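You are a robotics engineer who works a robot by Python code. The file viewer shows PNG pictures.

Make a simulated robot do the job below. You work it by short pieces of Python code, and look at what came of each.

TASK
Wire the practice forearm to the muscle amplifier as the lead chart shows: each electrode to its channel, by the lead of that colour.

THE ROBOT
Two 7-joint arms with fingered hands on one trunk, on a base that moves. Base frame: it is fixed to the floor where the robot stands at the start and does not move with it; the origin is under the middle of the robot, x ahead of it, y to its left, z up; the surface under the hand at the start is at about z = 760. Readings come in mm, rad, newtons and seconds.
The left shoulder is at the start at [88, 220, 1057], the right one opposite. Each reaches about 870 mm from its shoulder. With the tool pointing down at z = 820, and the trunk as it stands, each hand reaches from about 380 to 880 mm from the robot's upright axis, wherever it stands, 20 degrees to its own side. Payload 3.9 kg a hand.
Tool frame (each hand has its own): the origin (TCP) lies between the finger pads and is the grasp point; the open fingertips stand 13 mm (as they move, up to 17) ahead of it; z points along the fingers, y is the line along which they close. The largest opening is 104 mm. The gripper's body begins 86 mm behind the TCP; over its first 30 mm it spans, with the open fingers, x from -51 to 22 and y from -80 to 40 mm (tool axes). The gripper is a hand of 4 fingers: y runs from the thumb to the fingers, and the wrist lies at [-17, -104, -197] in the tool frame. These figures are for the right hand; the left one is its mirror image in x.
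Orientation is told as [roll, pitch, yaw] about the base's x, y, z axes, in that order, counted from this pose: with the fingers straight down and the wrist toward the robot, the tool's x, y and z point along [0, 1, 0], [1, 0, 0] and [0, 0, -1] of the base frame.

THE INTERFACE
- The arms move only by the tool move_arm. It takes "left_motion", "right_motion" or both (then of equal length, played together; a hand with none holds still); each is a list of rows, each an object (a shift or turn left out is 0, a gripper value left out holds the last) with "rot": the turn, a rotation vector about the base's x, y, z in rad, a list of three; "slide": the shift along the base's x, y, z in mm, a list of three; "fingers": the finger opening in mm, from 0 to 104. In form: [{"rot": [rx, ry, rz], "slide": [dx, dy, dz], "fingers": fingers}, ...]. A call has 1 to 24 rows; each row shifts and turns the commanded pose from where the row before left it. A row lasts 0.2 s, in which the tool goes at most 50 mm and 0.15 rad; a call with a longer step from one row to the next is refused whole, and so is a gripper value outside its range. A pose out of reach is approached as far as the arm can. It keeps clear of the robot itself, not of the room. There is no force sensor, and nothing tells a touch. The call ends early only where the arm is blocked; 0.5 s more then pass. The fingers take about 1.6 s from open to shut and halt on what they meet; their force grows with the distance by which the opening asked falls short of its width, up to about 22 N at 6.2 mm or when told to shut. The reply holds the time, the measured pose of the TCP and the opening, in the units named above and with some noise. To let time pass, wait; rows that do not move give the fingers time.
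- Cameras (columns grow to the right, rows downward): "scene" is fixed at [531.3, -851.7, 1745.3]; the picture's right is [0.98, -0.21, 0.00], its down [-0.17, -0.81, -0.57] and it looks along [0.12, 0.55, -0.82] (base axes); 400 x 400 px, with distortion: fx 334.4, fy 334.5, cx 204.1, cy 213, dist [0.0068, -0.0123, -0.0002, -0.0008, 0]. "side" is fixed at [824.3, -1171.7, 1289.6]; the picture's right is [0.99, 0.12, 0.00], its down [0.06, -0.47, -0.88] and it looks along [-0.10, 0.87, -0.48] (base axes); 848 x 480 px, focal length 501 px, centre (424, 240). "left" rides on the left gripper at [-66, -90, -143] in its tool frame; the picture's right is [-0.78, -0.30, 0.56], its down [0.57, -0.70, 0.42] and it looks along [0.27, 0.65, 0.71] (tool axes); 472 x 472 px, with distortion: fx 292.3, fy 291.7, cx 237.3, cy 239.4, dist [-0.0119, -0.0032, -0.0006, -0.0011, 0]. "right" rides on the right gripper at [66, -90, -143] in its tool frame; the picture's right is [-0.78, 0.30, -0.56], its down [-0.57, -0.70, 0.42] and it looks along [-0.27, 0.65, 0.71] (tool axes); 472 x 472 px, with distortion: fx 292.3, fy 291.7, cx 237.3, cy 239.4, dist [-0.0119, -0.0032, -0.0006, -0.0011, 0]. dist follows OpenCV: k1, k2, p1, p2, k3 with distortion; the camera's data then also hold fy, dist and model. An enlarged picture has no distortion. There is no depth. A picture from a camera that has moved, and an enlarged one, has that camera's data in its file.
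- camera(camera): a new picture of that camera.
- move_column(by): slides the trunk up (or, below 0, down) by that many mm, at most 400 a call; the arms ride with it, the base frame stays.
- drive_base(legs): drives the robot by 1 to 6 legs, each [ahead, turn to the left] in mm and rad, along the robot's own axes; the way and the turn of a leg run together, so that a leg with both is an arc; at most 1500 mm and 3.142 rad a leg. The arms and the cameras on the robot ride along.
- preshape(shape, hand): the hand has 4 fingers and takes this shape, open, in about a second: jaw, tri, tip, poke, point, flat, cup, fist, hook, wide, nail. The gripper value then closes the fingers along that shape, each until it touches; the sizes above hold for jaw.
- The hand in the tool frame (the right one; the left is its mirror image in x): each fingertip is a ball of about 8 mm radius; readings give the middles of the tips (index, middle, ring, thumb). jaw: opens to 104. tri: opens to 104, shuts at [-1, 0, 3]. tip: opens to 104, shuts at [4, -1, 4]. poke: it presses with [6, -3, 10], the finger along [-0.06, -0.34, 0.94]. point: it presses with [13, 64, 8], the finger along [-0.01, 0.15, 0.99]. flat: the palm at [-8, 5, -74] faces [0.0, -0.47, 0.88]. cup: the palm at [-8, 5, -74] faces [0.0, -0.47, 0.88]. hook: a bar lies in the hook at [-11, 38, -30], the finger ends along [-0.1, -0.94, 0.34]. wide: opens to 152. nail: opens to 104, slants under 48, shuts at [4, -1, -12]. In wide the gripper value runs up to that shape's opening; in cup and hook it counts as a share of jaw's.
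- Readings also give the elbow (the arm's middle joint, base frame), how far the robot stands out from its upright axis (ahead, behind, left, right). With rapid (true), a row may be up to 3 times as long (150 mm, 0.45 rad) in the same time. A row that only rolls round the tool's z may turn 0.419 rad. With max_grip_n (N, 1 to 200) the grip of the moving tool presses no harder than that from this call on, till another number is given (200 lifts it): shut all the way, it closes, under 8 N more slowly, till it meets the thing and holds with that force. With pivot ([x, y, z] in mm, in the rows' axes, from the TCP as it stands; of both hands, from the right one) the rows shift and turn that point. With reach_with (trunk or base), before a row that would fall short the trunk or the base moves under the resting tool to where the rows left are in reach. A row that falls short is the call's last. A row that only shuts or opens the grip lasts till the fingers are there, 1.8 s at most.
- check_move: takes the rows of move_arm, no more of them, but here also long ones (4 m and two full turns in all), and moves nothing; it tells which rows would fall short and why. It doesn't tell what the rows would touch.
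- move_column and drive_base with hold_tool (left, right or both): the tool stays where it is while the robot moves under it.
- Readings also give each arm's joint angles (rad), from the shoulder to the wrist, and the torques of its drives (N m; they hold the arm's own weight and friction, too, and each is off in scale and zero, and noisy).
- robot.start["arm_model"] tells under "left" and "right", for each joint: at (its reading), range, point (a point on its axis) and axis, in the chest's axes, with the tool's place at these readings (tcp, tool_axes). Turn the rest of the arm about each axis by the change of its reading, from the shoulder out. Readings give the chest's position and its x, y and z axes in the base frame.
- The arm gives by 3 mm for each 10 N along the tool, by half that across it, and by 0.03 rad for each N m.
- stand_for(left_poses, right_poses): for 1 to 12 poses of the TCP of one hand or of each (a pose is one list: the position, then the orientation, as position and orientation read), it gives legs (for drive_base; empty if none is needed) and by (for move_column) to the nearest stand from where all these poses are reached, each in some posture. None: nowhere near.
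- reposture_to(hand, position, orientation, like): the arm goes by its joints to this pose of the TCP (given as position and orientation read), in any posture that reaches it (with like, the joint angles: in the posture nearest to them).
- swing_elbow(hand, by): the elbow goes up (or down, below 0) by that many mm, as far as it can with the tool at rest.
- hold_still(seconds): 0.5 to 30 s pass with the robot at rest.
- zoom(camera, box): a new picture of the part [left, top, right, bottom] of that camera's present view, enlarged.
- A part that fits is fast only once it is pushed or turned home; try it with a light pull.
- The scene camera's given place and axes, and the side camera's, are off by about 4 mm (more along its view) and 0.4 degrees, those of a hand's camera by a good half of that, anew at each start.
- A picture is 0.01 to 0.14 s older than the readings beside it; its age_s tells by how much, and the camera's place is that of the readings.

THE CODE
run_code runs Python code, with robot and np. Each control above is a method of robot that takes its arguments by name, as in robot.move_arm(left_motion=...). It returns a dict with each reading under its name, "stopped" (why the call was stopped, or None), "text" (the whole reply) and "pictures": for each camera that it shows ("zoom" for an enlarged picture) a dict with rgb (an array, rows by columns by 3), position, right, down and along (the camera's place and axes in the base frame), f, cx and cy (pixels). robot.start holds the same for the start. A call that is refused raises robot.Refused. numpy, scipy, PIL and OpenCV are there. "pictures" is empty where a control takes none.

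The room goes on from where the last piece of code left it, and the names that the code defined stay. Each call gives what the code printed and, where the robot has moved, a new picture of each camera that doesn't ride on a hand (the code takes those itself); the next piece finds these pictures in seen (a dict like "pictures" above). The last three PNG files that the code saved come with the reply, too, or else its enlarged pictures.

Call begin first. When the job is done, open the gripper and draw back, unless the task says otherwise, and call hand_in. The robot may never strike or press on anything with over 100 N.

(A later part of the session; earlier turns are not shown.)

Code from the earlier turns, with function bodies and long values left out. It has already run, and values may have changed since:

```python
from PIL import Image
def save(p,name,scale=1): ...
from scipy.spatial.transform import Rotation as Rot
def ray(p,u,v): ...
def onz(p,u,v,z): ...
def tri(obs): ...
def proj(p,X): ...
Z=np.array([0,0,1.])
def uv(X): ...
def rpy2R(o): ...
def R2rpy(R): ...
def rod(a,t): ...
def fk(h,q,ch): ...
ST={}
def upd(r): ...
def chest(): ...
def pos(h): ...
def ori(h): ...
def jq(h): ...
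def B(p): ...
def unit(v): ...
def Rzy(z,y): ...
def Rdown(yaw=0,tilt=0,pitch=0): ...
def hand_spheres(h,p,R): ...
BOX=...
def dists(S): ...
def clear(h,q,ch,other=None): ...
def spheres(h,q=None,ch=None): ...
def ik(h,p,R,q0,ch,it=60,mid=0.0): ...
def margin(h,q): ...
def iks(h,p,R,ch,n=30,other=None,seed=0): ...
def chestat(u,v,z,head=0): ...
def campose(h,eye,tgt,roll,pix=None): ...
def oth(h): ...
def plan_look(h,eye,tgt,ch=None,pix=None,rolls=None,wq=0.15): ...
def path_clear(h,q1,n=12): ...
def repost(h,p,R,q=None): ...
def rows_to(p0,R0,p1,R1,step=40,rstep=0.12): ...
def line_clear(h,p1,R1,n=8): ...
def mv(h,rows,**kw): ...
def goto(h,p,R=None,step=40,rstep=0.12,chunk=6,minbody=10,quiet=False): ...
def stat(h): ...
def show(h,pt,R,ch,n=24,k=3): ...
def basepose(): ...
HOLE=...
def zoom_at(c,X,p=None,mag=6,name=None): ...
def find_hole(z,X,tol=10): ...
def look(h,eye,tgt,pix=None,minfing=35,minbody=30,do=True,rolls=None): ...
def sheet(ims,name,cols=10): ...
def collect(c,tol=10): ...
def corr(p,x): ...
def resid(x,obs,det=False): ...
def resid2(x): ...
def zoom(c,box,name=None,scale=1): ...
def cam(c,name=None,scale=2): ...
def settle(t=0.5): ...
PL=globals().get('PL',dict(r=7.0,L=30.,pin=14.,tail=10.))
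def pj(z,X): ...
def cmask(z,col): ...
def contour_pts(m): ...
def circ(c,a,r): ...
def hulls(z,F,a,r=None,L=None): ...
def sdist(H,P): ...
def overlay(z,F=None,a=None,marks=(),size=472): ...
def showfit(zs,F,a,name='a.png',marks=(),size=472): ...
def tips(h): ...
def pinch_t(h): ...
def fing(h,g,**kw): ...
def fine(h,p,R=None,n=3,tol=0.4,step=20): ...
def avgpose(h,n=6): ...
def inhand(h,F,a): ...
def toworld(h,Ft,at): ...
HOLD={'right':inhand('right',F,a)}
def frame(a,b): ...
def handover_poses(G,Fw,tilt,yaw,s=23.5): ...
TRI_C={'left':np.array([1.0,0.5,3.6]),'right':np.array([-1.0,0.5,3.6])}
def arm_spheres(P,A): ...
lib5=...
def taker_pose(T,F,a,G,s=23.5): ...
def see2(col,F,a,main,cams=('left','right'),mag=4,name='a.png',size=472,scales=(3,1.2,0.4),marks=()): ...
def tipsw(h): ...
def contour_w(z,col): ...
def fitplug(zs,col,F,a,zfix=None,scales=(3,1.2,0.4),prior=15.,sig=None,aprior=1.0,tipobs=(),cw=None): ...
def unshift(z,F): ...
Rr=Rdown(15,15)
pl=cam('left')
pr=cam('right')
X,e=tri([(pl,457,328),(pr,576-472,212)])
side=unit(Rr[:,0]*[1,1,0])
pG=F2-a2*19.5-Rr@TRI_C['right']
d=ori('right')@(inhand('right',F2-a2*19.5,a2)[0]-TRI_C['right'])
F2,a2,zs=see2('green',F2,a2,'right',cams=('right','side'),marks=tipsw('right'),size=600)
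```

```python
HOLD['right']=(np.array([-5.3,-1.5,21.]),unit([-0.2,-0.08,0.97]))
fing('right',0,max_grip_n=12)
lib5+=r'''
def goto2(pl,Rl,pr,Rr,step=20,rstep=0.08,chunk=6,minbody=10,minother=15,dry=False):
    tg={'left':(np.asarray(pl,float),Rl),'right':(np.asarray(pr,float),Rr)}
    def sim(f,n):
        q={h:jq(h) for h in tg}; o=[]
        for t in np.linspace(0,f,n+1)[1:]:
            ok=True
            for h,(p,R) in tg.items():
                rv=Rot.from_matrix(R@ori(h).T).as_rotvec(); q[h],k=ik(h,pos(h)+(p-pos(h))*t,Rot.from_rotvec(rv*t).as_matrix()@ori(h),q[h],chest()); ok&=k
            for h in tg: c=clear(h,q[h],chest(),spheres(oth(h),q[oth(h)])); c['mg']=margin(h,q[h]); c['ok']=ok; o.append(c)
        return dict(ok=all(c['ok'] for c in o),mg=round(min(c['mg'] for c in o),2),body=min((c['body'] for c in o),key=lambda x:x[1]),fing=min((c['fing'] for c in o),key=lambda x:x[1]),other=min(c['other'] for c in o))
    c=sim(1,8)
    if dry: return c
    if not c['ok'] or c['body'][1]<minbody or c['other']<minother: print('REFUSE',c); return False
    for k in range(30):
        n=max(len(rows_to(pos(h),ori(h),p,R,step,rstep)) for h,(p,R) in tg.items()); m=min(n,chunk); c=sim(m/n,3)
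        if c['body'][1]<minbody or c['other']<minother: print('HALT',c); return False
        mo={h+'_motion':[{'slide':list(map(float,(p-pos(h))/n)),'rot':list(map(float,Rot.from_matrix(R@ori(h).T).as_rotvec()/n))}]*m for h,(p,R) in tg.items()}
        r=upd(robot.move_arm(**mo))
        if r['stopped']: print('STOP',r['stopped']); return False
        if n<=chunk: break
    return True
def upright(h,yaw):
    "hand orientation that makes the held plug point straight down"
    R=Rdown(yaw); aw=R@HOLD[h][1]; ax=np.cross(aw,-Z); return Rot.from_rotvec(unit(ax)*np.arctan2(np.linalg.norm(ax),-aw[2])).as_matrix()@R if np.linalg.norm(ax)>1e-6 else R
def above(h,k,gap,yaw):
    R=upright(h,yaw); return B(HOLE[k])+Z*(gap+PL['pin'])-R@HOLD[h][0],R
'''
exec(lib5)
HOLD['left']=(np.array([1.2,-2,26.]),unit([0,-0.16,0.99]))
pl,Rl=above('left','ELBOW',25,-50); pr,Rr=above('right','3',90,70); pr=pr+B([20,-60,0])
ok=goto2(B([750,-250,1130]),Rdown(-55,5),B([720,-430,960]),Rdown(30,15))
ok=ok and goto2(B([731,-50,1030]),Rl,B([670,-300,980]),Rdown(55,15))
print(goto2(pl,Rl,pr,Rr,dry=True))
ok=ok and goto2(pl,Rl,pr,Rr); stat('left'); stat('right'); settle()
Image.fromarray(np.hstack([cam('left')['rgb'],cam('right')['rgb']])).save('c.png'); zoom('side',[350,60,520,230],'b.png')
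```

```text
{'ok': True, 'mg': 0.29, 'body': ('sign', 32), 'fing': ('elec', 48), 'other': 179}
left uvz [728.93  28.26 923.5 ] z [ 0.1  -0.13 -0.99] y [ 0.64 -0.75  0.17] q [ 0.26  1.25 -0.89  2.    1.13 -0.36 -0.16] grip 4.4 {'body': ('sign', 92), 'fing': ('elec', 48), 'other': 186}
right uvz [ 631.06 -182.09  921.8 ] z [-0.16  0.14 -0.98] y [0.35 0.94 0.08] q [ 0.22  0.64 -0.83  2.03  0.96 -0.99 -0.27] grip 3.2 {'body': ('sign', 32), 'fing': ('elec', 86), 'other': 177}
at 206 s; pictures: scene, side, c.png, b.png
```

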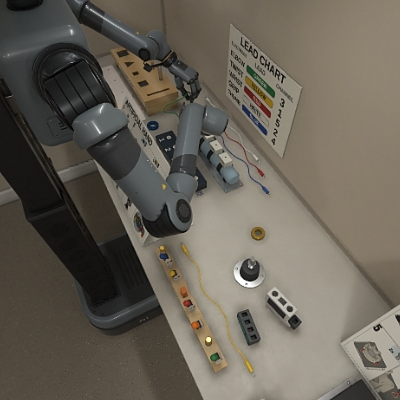

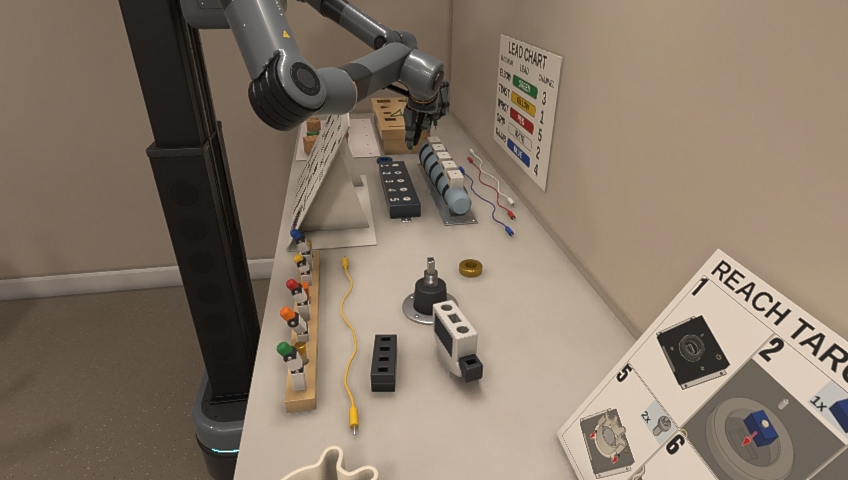

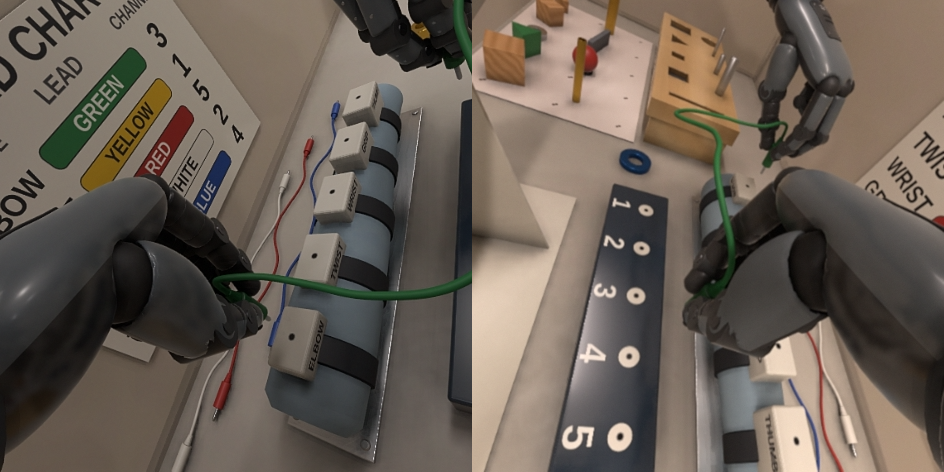

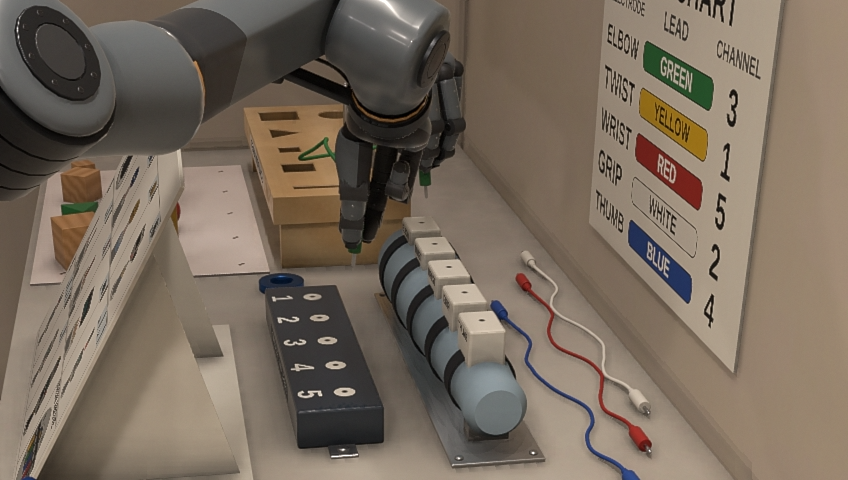

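```python
lib5+=r'''
def anchored(c,k,X,mag,p=None):
    "zoom between hole k and point X, principal point shifted so the hole sits where it is known to be"
    Hh=B(HOLE[k]); z=zoom_at(c,(Hh+X)/2,p,mag)
    if z is None: return None,False
    f=find_hole(z,Hh,5)
    if f is None: return z,False
    d=f[1]-pj(z,Hh); z=dict(z,cx=z['cx']+d[0],cy=z['cy']+d[1]); ANCH[c]=d*np.linalg.norm(Hh-z['position'])/z['f']
    return z,True
ANCH={}
def measure(h,col,k,cams=('left','right','side'),name='a.png',size=560,scales=(2,0.8,0.35),mags=None,keep=False):
    global ZS,SG
    F,a=toworld(h,*HOLD[h]); ZS=[];SG=[];info=[]
    for c in cams:
        d=np.linalg.norm(F-cam(c)['position']); span=np.linalg.norm(F-B(HOLE[k]))+38
        mag=min(12 if c=='side' else 7,(480/501 if c=='side' else 472/292)*d/span)
        z,ok=anchored(c,k,F-a*14,mag)
        if z is None: continue
        if not ok and keep and c in ANCH:
            s=z['f']/np.linalg.norm(B(HOLE[k])-z['position']); z=dict(z,cx=z['cx']+ANCH[c][0]*s,cy=z['cy']+ANCH[c][1]*s); ok=None
        ZS.append(z); SG.append(0.15 if ok else (0.4 if ok is None else 1.5)); info.append((c,np.round(ANCH[c],1).tolist() if ok else ok))
    print(info); return refit(h,col,k,name=name,size=size,scales=scales)
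def refit(h,col,k,tipobs=(),name='a.png',size=560,scales=(2,0.8,0.35),cw=None):
    F,a=toworld(h,*HOLD[h])
    F,a,inl,zs=fitplug(ZS,col,F,a,sig=SG,scales=scales,tipobs=tipobs,aprior=0.3,cw=cw)
    HOLD[h]=inhand(h,F,a); T=F+a*PL['pin']
    print('tip-hole',uv(T)-HOLE[k],'axis',uv(a),'inl',inl,'off',[np.round(z['off'],1).tolist() for z in zs],'inhand',*HOLD[h])
    Hh=B(HOLE[k]); showfit(ZS,F,a,name,[Hh],size); return T,a
'''
exec(lib5)
T,a=measure('left','green','ELBOW')
```

```text
[('left', [-0.7, 0.8]), ('right', [1.5, -0.5]), ('side', [0.1, 0.2])]
tip-hole [ 4.5  -2.46 25.76] axis [ 0.08 -0.05 -1.  ] inl [107, 237, 118] off [[0.1, -0.0], [0.1, 0.0], [-0.1, -0.0]] inhand [ 3.03  0.98 25.6 ] [ 0.03 -0.07  1.  ]
at 206 s; pictures: a.png
```

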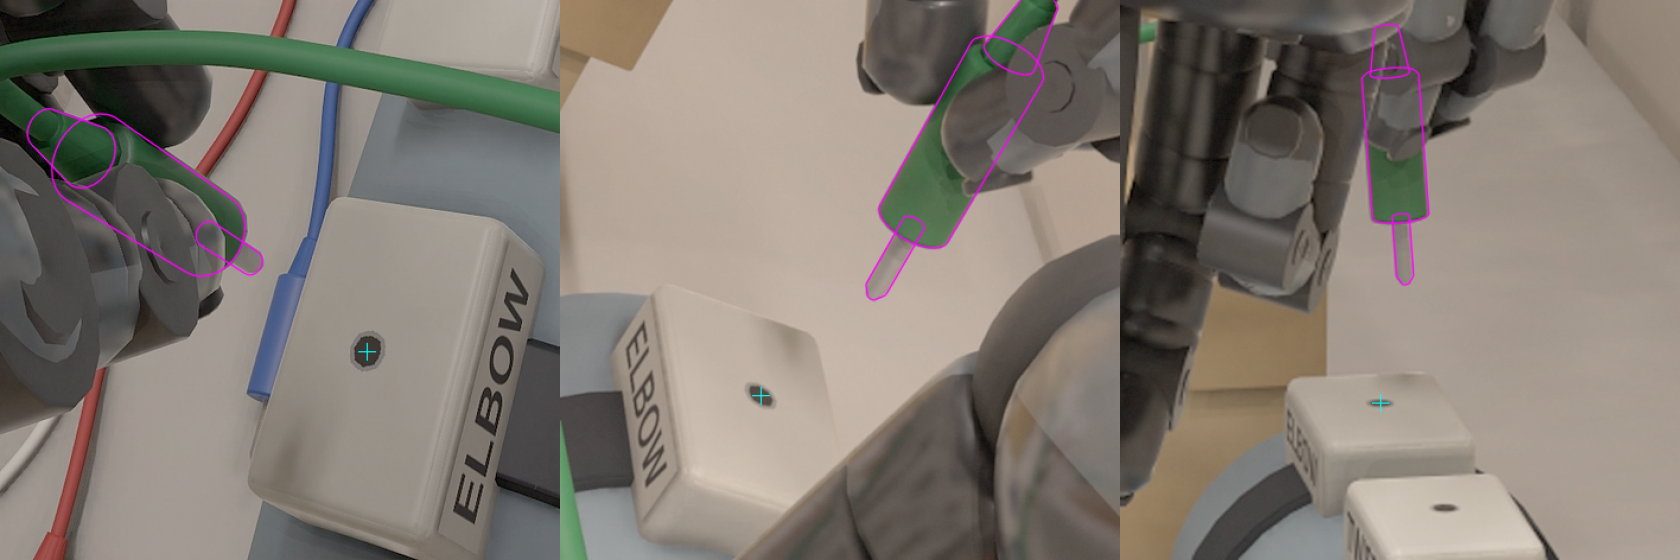

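```python
lib5+=r'''
def servo(h,k,T,a,gap,rot=True,step=8):
    d=B(HOLE[k])+Z*gap-T; rv=np.zeros(3)
    if rot:
        ax=np.cross(a,-Z); rv=unit(ax)*np.arctan2(np.linalg.norm(ax),-a[2])
    r=pos(h)-T; d=d+Rot.from_rotvec(rv).apply(r)-r
    n=int(max(1,np.ceil(np.linalg.norm(d)/step),np.ceil(np.linalg.norm(rv)/0.05)))
    p0=pos(h); mv(h,[{'slide':list(map(float,d/n)),'rot':list(map(float,rv/n))}]*n); settle(); print('cmd',uv(d),'read',uv(pos(h)-p0))
'''
exec(lib5)
servo('left','ELBOW',T,a,8); T,a=measure('left','green','ELBOW')
servo('left','ELBOW',T,a,5,rot=False); T,a=measure('left','green','ELBOW')
servo('left','ELBOW',T,a,3,rot=False); T,a=measure('left','green','ELBOW',keep=True)
```

```text
cmd [ -1.32   0.35 -17.25] read [ -0.59   0.48 -16.4 ]
[('left', [0.6, 0.2]), ('right', [1.6, -0.6]), ('side', False)]
tip-hole [-0.71  0.61  7.62] axis [ 0.    0.01 -1.  ] inl [90, 116, 103] off [[0.1, -0.0], [0.1, -0.0], [0.1, 0.0]] inhand [ 2.07 -0.3  26.77] [ 0.03 -0.07  1.  ]
cmd [ 0.71 -0.61 -2.62] read [ 0.21  0.36 -3.2 ]
[('left', [0.1, -0.1]), ('right', False), ('side', False)]
tip-hole [0.21 0.17 5.45] axis [ 0.  0. -1.] inl [150, 119, 128] off [[0.0, -0.0], [1.7, -0.7], [0.1, -0.0]] inhand [ 2.12  0.83 25.81] [ 0.03 -0.07  1.  ]
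cmd [-0.21 -0.17 -2.45] read [-1.59  0.25 -1.8 ]
[('left', [-0.1, 1.1]), ('right', None), ('side', False)]
tip-hole [-0.34  0.27  3.16] axis [ 0. -0. -1.] inl [151, 114, 105] off [[0.0, -0.0], [-0.1, -0.1], [0.1, 0.2]] inhand [ 2.85  1.53 26.34] [ 0.03 -0.07  1.  ]
at 210 s; pictures: scene, side, a.png
```

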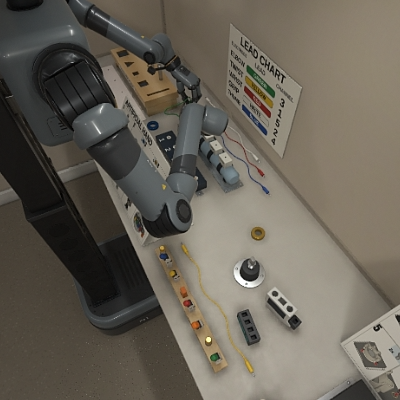

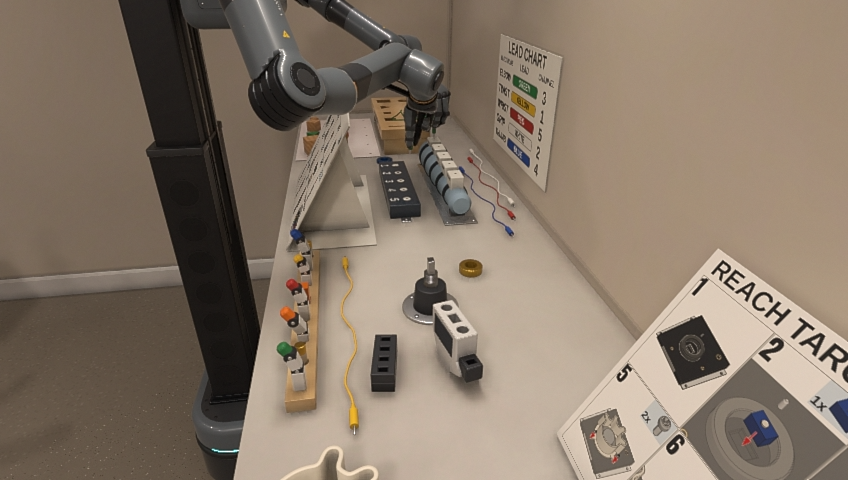

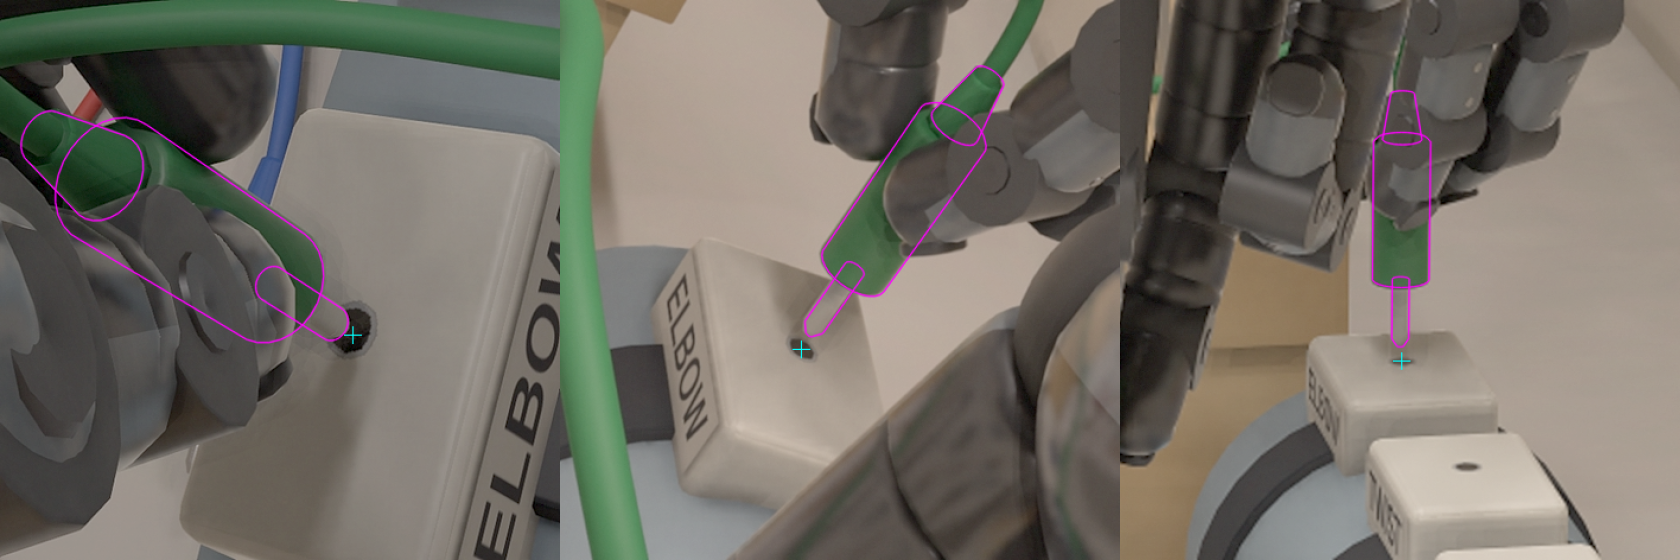

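```python
lib5+=r'''
def static_views(h,k,cams,mag=None):
    o=[]
    for c in cams:
        Hh=B(HOLE[k]); d=np.linalg.norm(Hh-cam(c)['position']); z=zoom_at(c,Hh+Z*14,None,min(12 if c=='side' else 7,(480/501 if c=='side' else 472/292)*d/55))
        if z is None: continue
        if c in ANCH and c!=h: s=z['f']/d; z=dict(z,cx=z['cx']+ANCH[c][0]*s,cy=z['cy']+ANCH[c][1]*s)
        z['cam']=c; o.append(z)
    return o
def depth(h,col,k,cams=('left','right','side'),name='a.png',size=480):
    global ZS,SG
    ZS=static_views(h,k,cams); SG=[1.0 if z['cam']==h or z['cam'] not in ANCH else 0.15 for z in ZS]
    return refit(h,col,k,name=name,size=size)
def down(h,d,step=2,lat=(0,0)):
    n=int(np.ceil(abs(d)/step)); r=mv(h,[{'slide':list(map(float,B([lat[0],lat[1],-d])/n))}]*n); settle(); return r
'''
exec(lib5)
print(ST['left_joint torques'])
mv('left',[{'slide':list(map(float,B([0.2,-0.1,0])))}]); down('left',9); print(ST['left_joint torques'],ST['left_grip_width'])
T,a=depth('left','green','ELBOW')
```

```text
[11.82, 7.79, 7.72, 2.37, -0.57, 0.77, -0.01]
[10.29, 8.04, 5.89, 1.95, -0.45, 0.39, 0.03] 2.9
tip-hole [ 1.21  2.57 -5.59] axis [ 0.01  0.01 -1.  ] inl [102, 83, 131] off [[1.6, -1.1], [1.5, 0.2], [-0.4, -0.0]] inhand [ 4.29 -0.23 26.54] [ 0.04 -0.08  1.  ]
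at 212 s; pictures: scene, side, a.png
```

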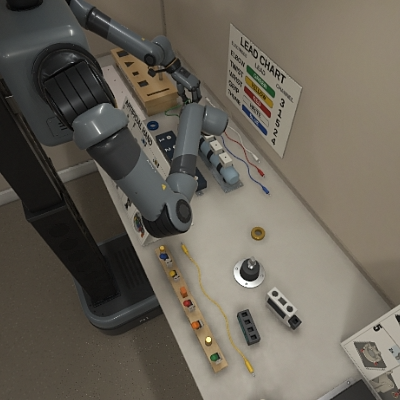

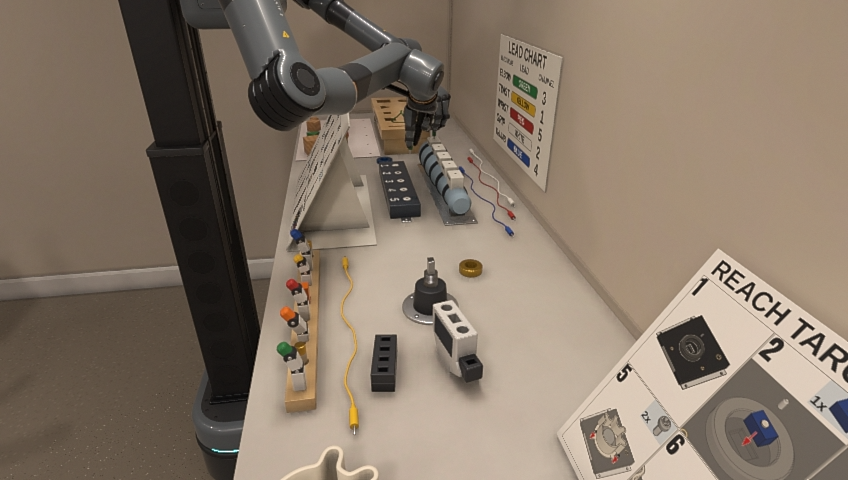

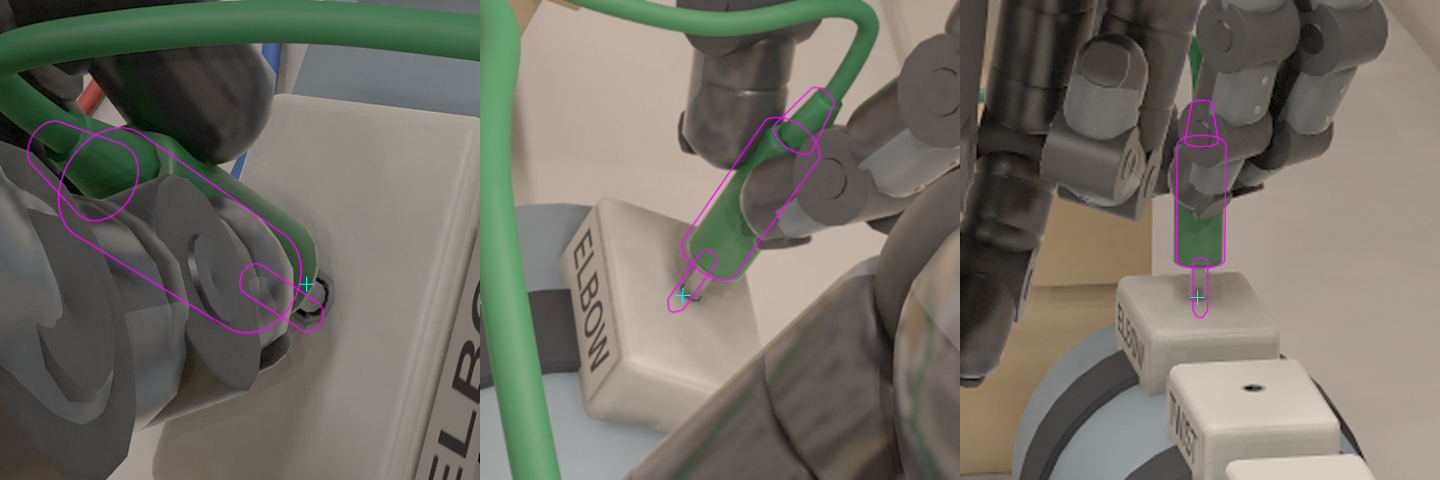

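```python
ims=[]
for d in [4,3,2.5]:
    r=down('left',d); print(uv(pos('left')),ST['left_joint torques'],ST['left_grip_width'],tips('left')[[0,1,3]].ravel())
    zs=static_views('left','ELBOW',('right','side')); ims.append(np.vstack([overlay(z,size=400) for z in zs]))
Image.fromarray(np.hstack(ims)).save('a.png')
```

```text
[727.42  28.8  890.6 ] [10.25, 7.22, 6.28, 1.34, -0.35, 0.37, -0.04] 2.9 [-8.1 11.3  4.4 10.8  8.8  3.  -1.5 -8.3  2.7]
[729.39  29.48 888.9 ] [9.52, 7.83, 4.57, 1.02, -0.35, 0.17, -0.15] 4.8 [-8.1 11.3  4.4 10.8  8.8  3.   0.6 -8.2  2.2]
[729.09  28.11 887.7 ] [8.23, 8.23, 4.11, 0.79, -0.29, -0.08, -0.12] 4.9 [-8.1 11.3  4.4 10.9  7.3  2.6  0.6 -8.2  2.2]
at 216 s; pictures: scene, side, a.png
```

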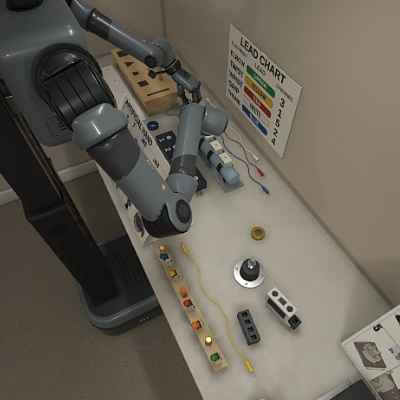

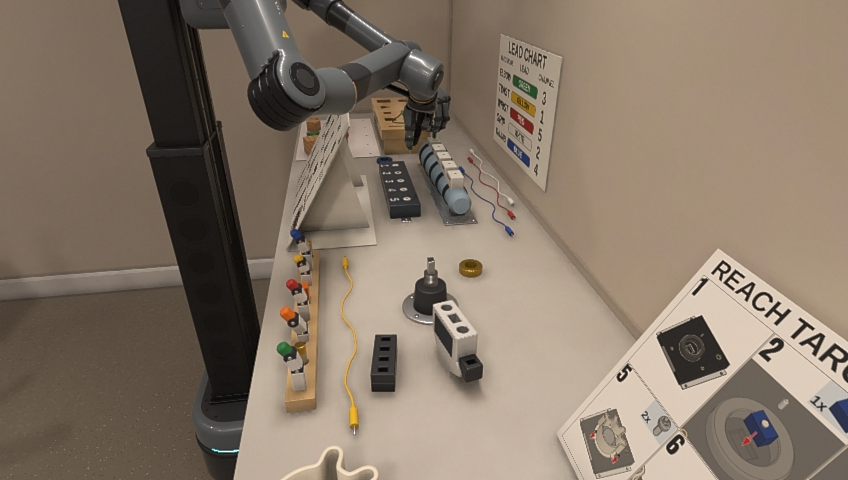

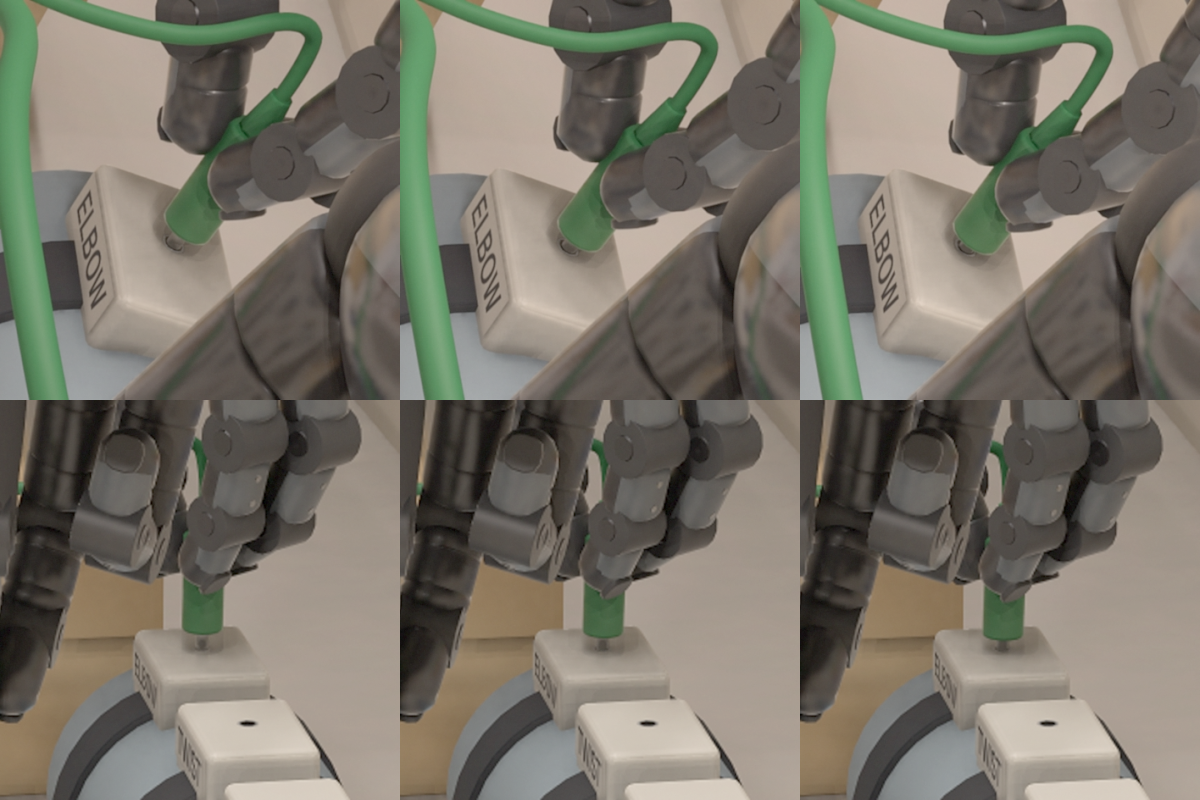

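```python
lib5+=r'''
def tq(h,n=4):
    o=[]
    for i in range(n): upd(robot.move_arm(**{h+'_motion':[{}]})); o.append(ST[h+'_joint torques'])
    return np.mean(o,0)
def force(h,t0,t=None):
    "force on the tool from the outside, table frame"
    t=np.array(ST[h+'_joint torques']) if t is None else t
    p,R,P,A=fk(h,jq(h),chest()); J=np.cross(A,(p+R[:,2]*20-P)/1000); w=1/np.array([.5,.5,.4,.4,.1,.1,.08])
    return -uv(np.linalg.lstsq(J*w[:,None],(t-t0)*w,rcond=None)[0])
'''
exec(lib5)
t0=np.array([11.82, 7.79, 7.72, 2.37, -0.57, 0.77, -0.01]); print(force('left',t0,np.array([10.29, 8.04, 5.89, 1.95, -0.45, 0.39, 0.03])),force('left',t0))
fing('left',0,max_grip_n=22); ims=[]
for d in [2,2,2]:
    r=down('left',d); print(uv(pos('left')),force('left',t0),ST['left_grip_width'],tips('left')[[0,1,3]].ravel())
    zs=static_views('left','ELBOW',('right','side')); ims.append(np.vstack([overlay(z,size=400) for z in zs]))
Image.fromarray(np.hstack(ims)).save('a.png')
```

```text
[0.65 0.1  2.95] [0.15 0.18 8.22]
[728.9   28.89 883.7 ] [0.09 0.37 7.66] 3.7 [-8.4 10.5  3.6 10.9  7.3  2.6  0.6 -8.2  2.2]
[729.43  29.26 884.1 ] [0.23 1.07 7.61] 3.7 [-8.4 10.5  3.6 10.8  6.6  3.4  0.6 -8.2  2.2]
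[729.29  29.51 883.8 ] [-0.22  1.2  10.95] 3.6 [-8.4 10.5  3.6 10.8  6.6  3.4  0.6 -8.2  2.2]
at 219 s; pictures: scene, side, a.png
```

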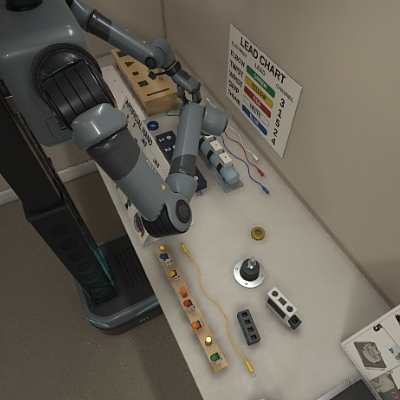

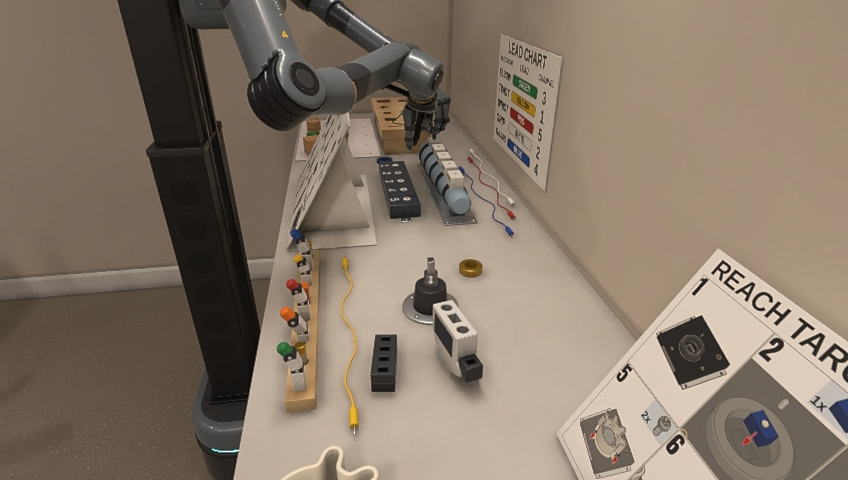

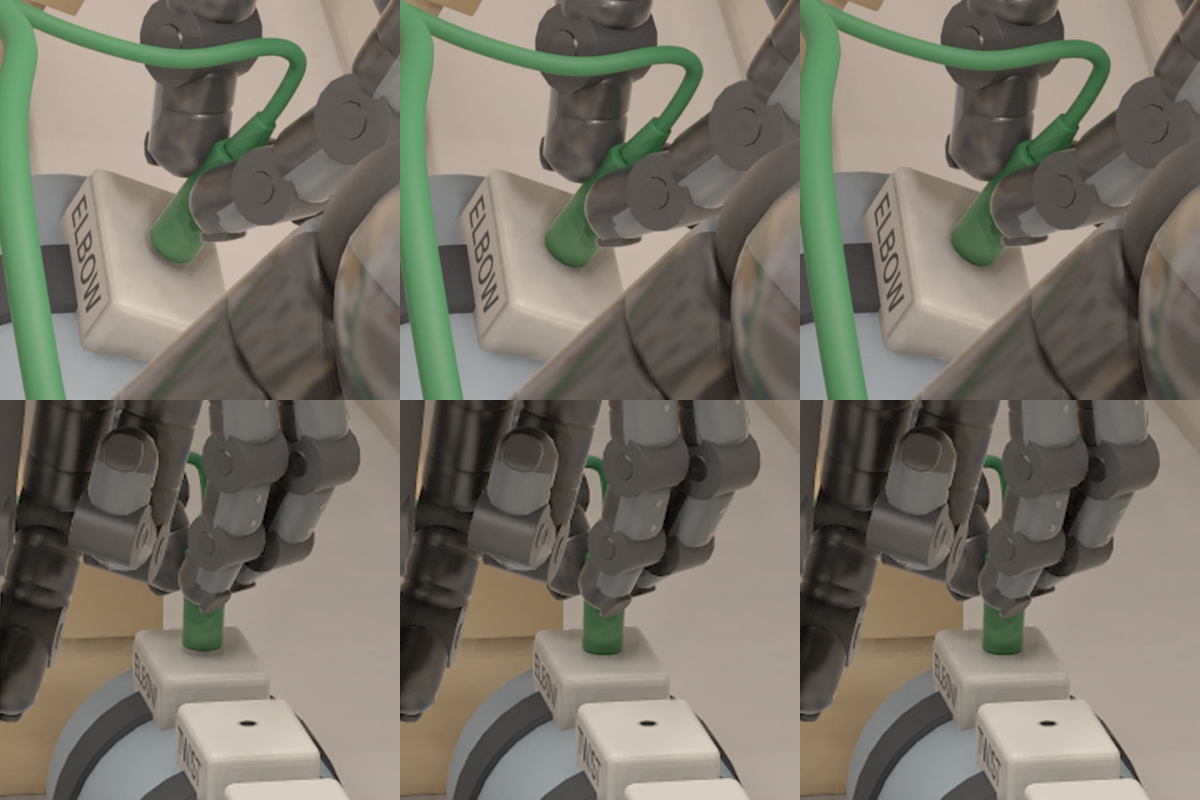

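```python
ims=[]
for d in [-5,-2,-1.5]:
    r=down('left',d); print(uv(pos('left')),force('left',t0))
zs=static_views('left','ELBOW',('right','side')); ims.append(np.vstack([overlay(z,size=400) for z in zs]))
down('left',2); fing('left',28); settle()
zs=static_views('left','ELBOW',('right','side')); ims.append(np.vstack([overlay(z,B(HOLE['ELBOW']),-Z,size=400) for z in zs]))
Image.fromarray(np.hstack(ims)).save('a.png')
```

```text
[730.03  29.92 884.1 ] [0.46 1.35 4.54]
[730.02  30.23 884.4 ] [-0.31  0.69  0.68]
[728.93  29.71 884.8 ] [-0.31  1.53 -1.64]
at 226 s; pictures: scene, side, a.png
```

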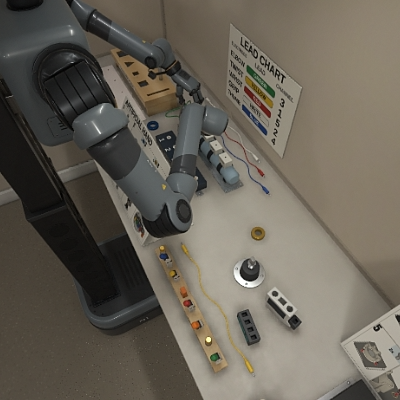

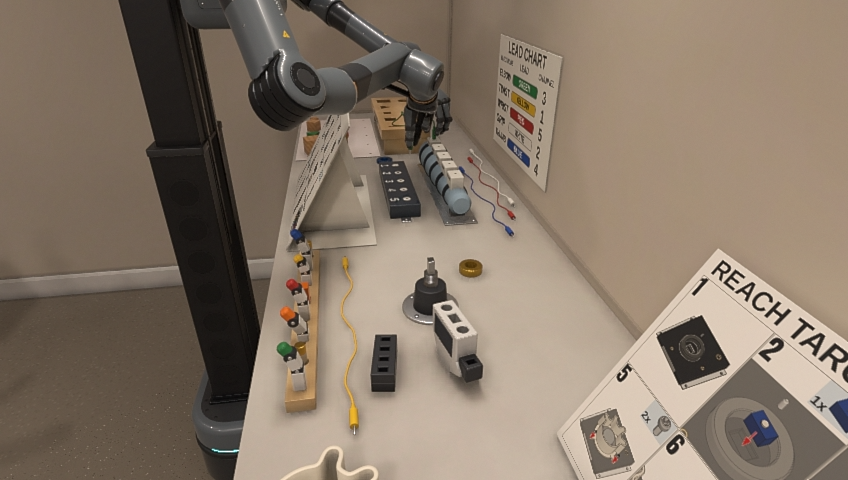

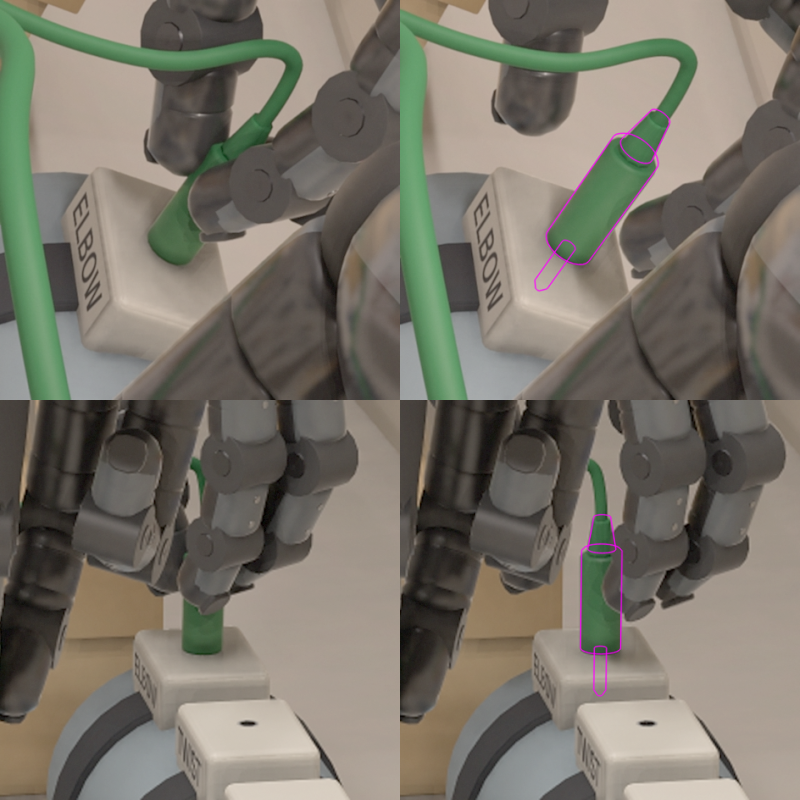

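```python
xs=unit(ori('left')[:,0]*[1,1,0])
goto('left',pos('left')+xs*28+Z*12,step=8,quiet=True); goto('left',pos('left')+xs*25+Z*70,step=15)
def addplug(k): h=HOLE[k]; BOX['p'+k]=([h[0]-12,h[1]-12,h[2]],[h[0]+12,h[1]+12,h[2]+70])
addplug('ELBOW')
goto('left',B([740,130,1030]),quiet=True)
b=look('left',[620,170,1030],HOLE['3'],pix=(340,170),do=False,minfing=50); print(b[1],uv(b[2]),b[4]); goto('left',b[2],b[3])
pr,Rr=above('right','3',30,85); print(line_clear('right',pr,Rr)); goto('right',pr+Z*40,Rr,step=15,quiet=True); goto('right',pr,Rr,step=15); settle()
ANCH.clear(); T,a=measure('right','green','3'); zoom('side',[350,60,520,230],'b.png')
```

```text
left uvz [767.51  62.14 966.  ] z [ 0.02 -0.07 -1.  ] y [ 0.64 -0.76  0.07] q [ 0.43  1.31 -0.86  1.93  1.44 -0.56 -0.31] grip 28.6 {'body': ('wall', 117), 'fing': ('elec', 93), 'other': 242}
75 [677.14   3.78 985.17] {'ok': True, 'mg': 0.4, 'body': ('sign', 102), 'fing': ('pELBOW', 55), 'other': 175}
left uvz [677.19   2.16 984.2 ] z [ 0.63 -0.48 -0.61] y [-0.66 -0.74 -0.1 ] q [-0.01  1.28 -0.43  2.12  2.03 -0.81 -2.49] grip 28.6 {'body': ('sign', 101), 'fing': ('pELBOW', 54), 'other': 173}
{'ok': True, 'mg': 0.51, 'body': ('sign', -2), 'fing': ('amp', 49), 'other': 88}
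HALT clearance {'ok': True, 'mg': 0.65, 'body': ('sign', -2), 'fing': ('amp', 49), 'other': 82}
[('left', [0.3, -1.8]), ('right', [0.7, -0.9]), ('side', [0.0, 0.2])]
tip-hole [-3.08  0.27 72.05] axis [-0.11 -0.04 -0.99] inl [50, 74, 67] off [[-0.1, 0.1], [0.0, -0.2], [-0.0, 0.2]] inhand [-5.17  1.43 20.32] [-0.09 -0.12  0.99]
at 236 s; pictures: scene, side, a.png, b.png
```

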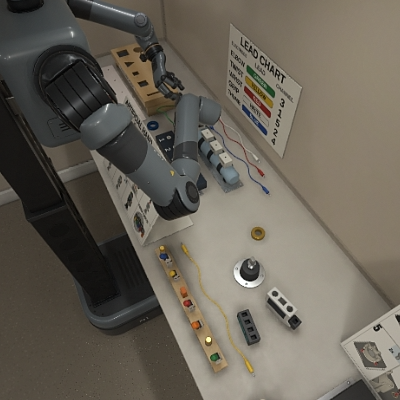

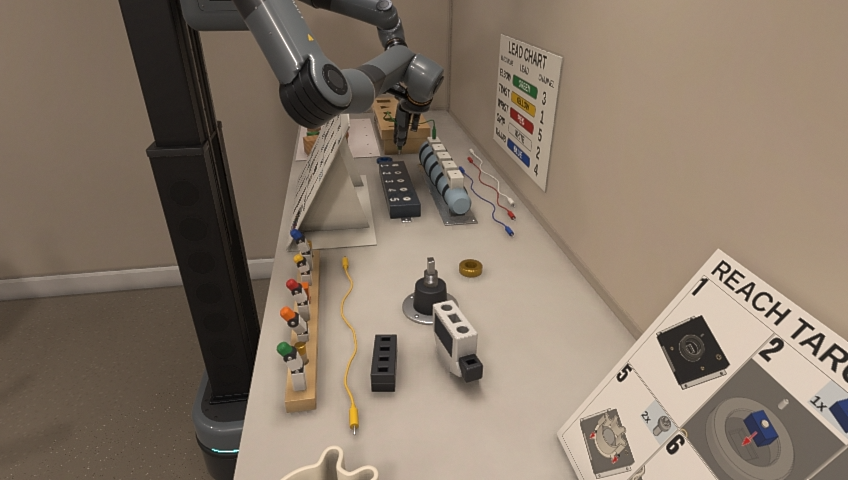

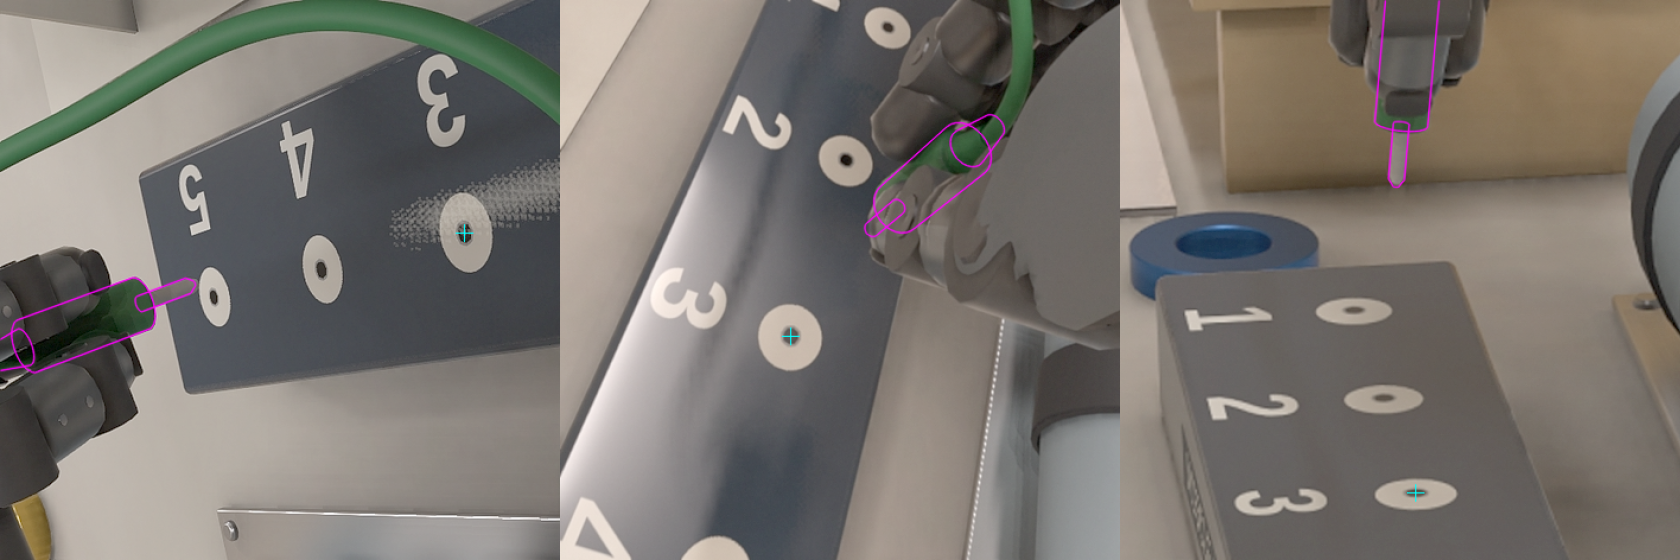

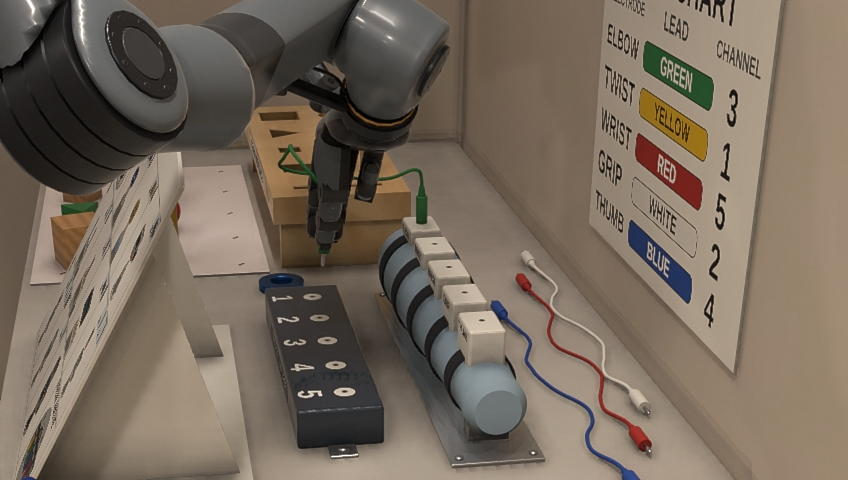

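```python
print(uv(ST['right_elbow']),uv(ST['chest position'])); stat('right')
r=upd(robot.swing_elbow(hand='right',by=110)); print(r['stopped'],uv(ST['right_elbow'])); stat('right')
pr,Rr=above('right','3',0,85); print(line_clear('right',pr-Z*20,Rr))
```

```text
[ 433.44 -514.24 1114.4 ] [ 239.85 -181.63 1352.6 ]
right uvz [ 611.16 -124.76  903.2 ] z [-0.19  0.1  -0.98] y [0.1  0.99 0.08] q [ 0.36  0.51 -0.95  1.88  1.06 -1.05 -0.45] grip 0.9 {'body': ('sign', 16), 'fing': ('elec', 84), 'other': 80}
None [ 534.98 -545.41 1222.3 ]
right uvz [ 610.82 -124.14  902.7 ] z [-0.19  0.1  -0.98] y [0.1  0.99 0.08] q [ 0.87  0.74 -1.49  1.91  1.28 -0.56 -0.2 ] grip 2.6 {'body': ('sign', 48), 'fing': ('elec', 85), 'other': 80}
{'ok': True, 'mg': 0.62, 'body': ('sign', 37), 'fing': ('amp', -3), 'other': 83}
at 237 s; pictures: scene, side
```

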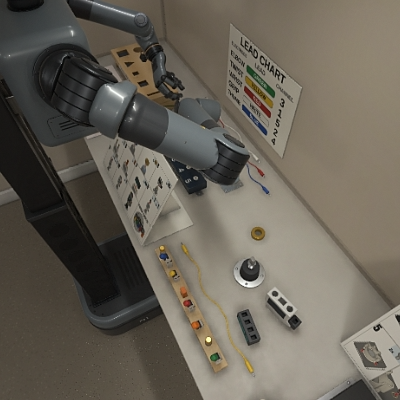

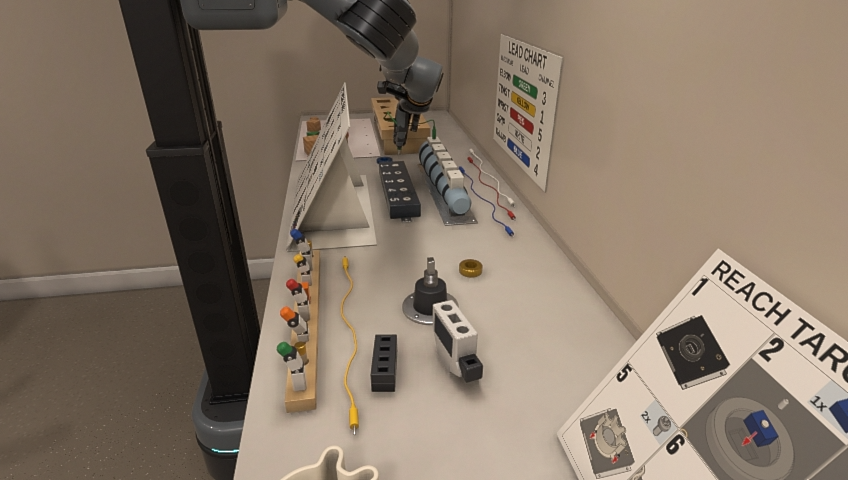

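```python
pr,Rr=above('right','3',16,88); goto('right',pr,Rr,step=12); settle()
ANCH.clear(); T,a=measure('right','green','3')
servo('right','3',T,a,8); T,a=measure('right','green','3',keep=True,name='b.png'); stat('right')
```

```text
right uvz [ 613.28 -124.65  847.2 ] z [-0.09  0.13 -0.99] y [0.04 0.99 0.12] q [ 0.79  0.68 -1.55  1.79  1.21 -0.44 -0.36] grip 2.6 {'body': ('sign', 47), 'fing': ('amp', 34), 'other': 99}
[('left', [0.4, -1.6]), ('right', [0.9, -0.1]), ('side', [0.1, 0.1])]
tip-hole [-1.03 -2.49 16.3 ] axis [-0.09 -0.13 -0.99] inl [103, 144, 67] off [[-0.1, 0.1], [-0.0, -0.2], [0.1, 0.3]] inhand [-2.69 -1.35 19.91] [-0.01 -0.25  0.97]
cmd [-2.09 -1.88 -8.59] read [-2.14 -3.44 -8.2 ]
[('left', [0.4, -1.7]), ('right', [-0.5, -0.8]), ('side', [0.1, 0.2])]
tip-hole [ 0.04 -0.53  8.09] axis [ 0.01  0.   -1.  ] inl [132, 149, 27] off [[-0.1, 0.1], [0.1, -0.2], [-0.0, 0.3]] inhand [-2.53 -0.51 20.45] [-0.02 -0.25  0.97]
right uvz [ 611.31 -127.83  838.5 ] z [-0.    0.25 -0.97] y [0.02 0.97 0.25] q [ 0.73  0.72 -1.57  1.79  1.23 -0.26 -0.51] grip 2.9 {'body': ('strut2', 35), 'fing': ('amp', 23), 'other': 117}
at 241 s; pictures: scene, side, a.png, b.png
```

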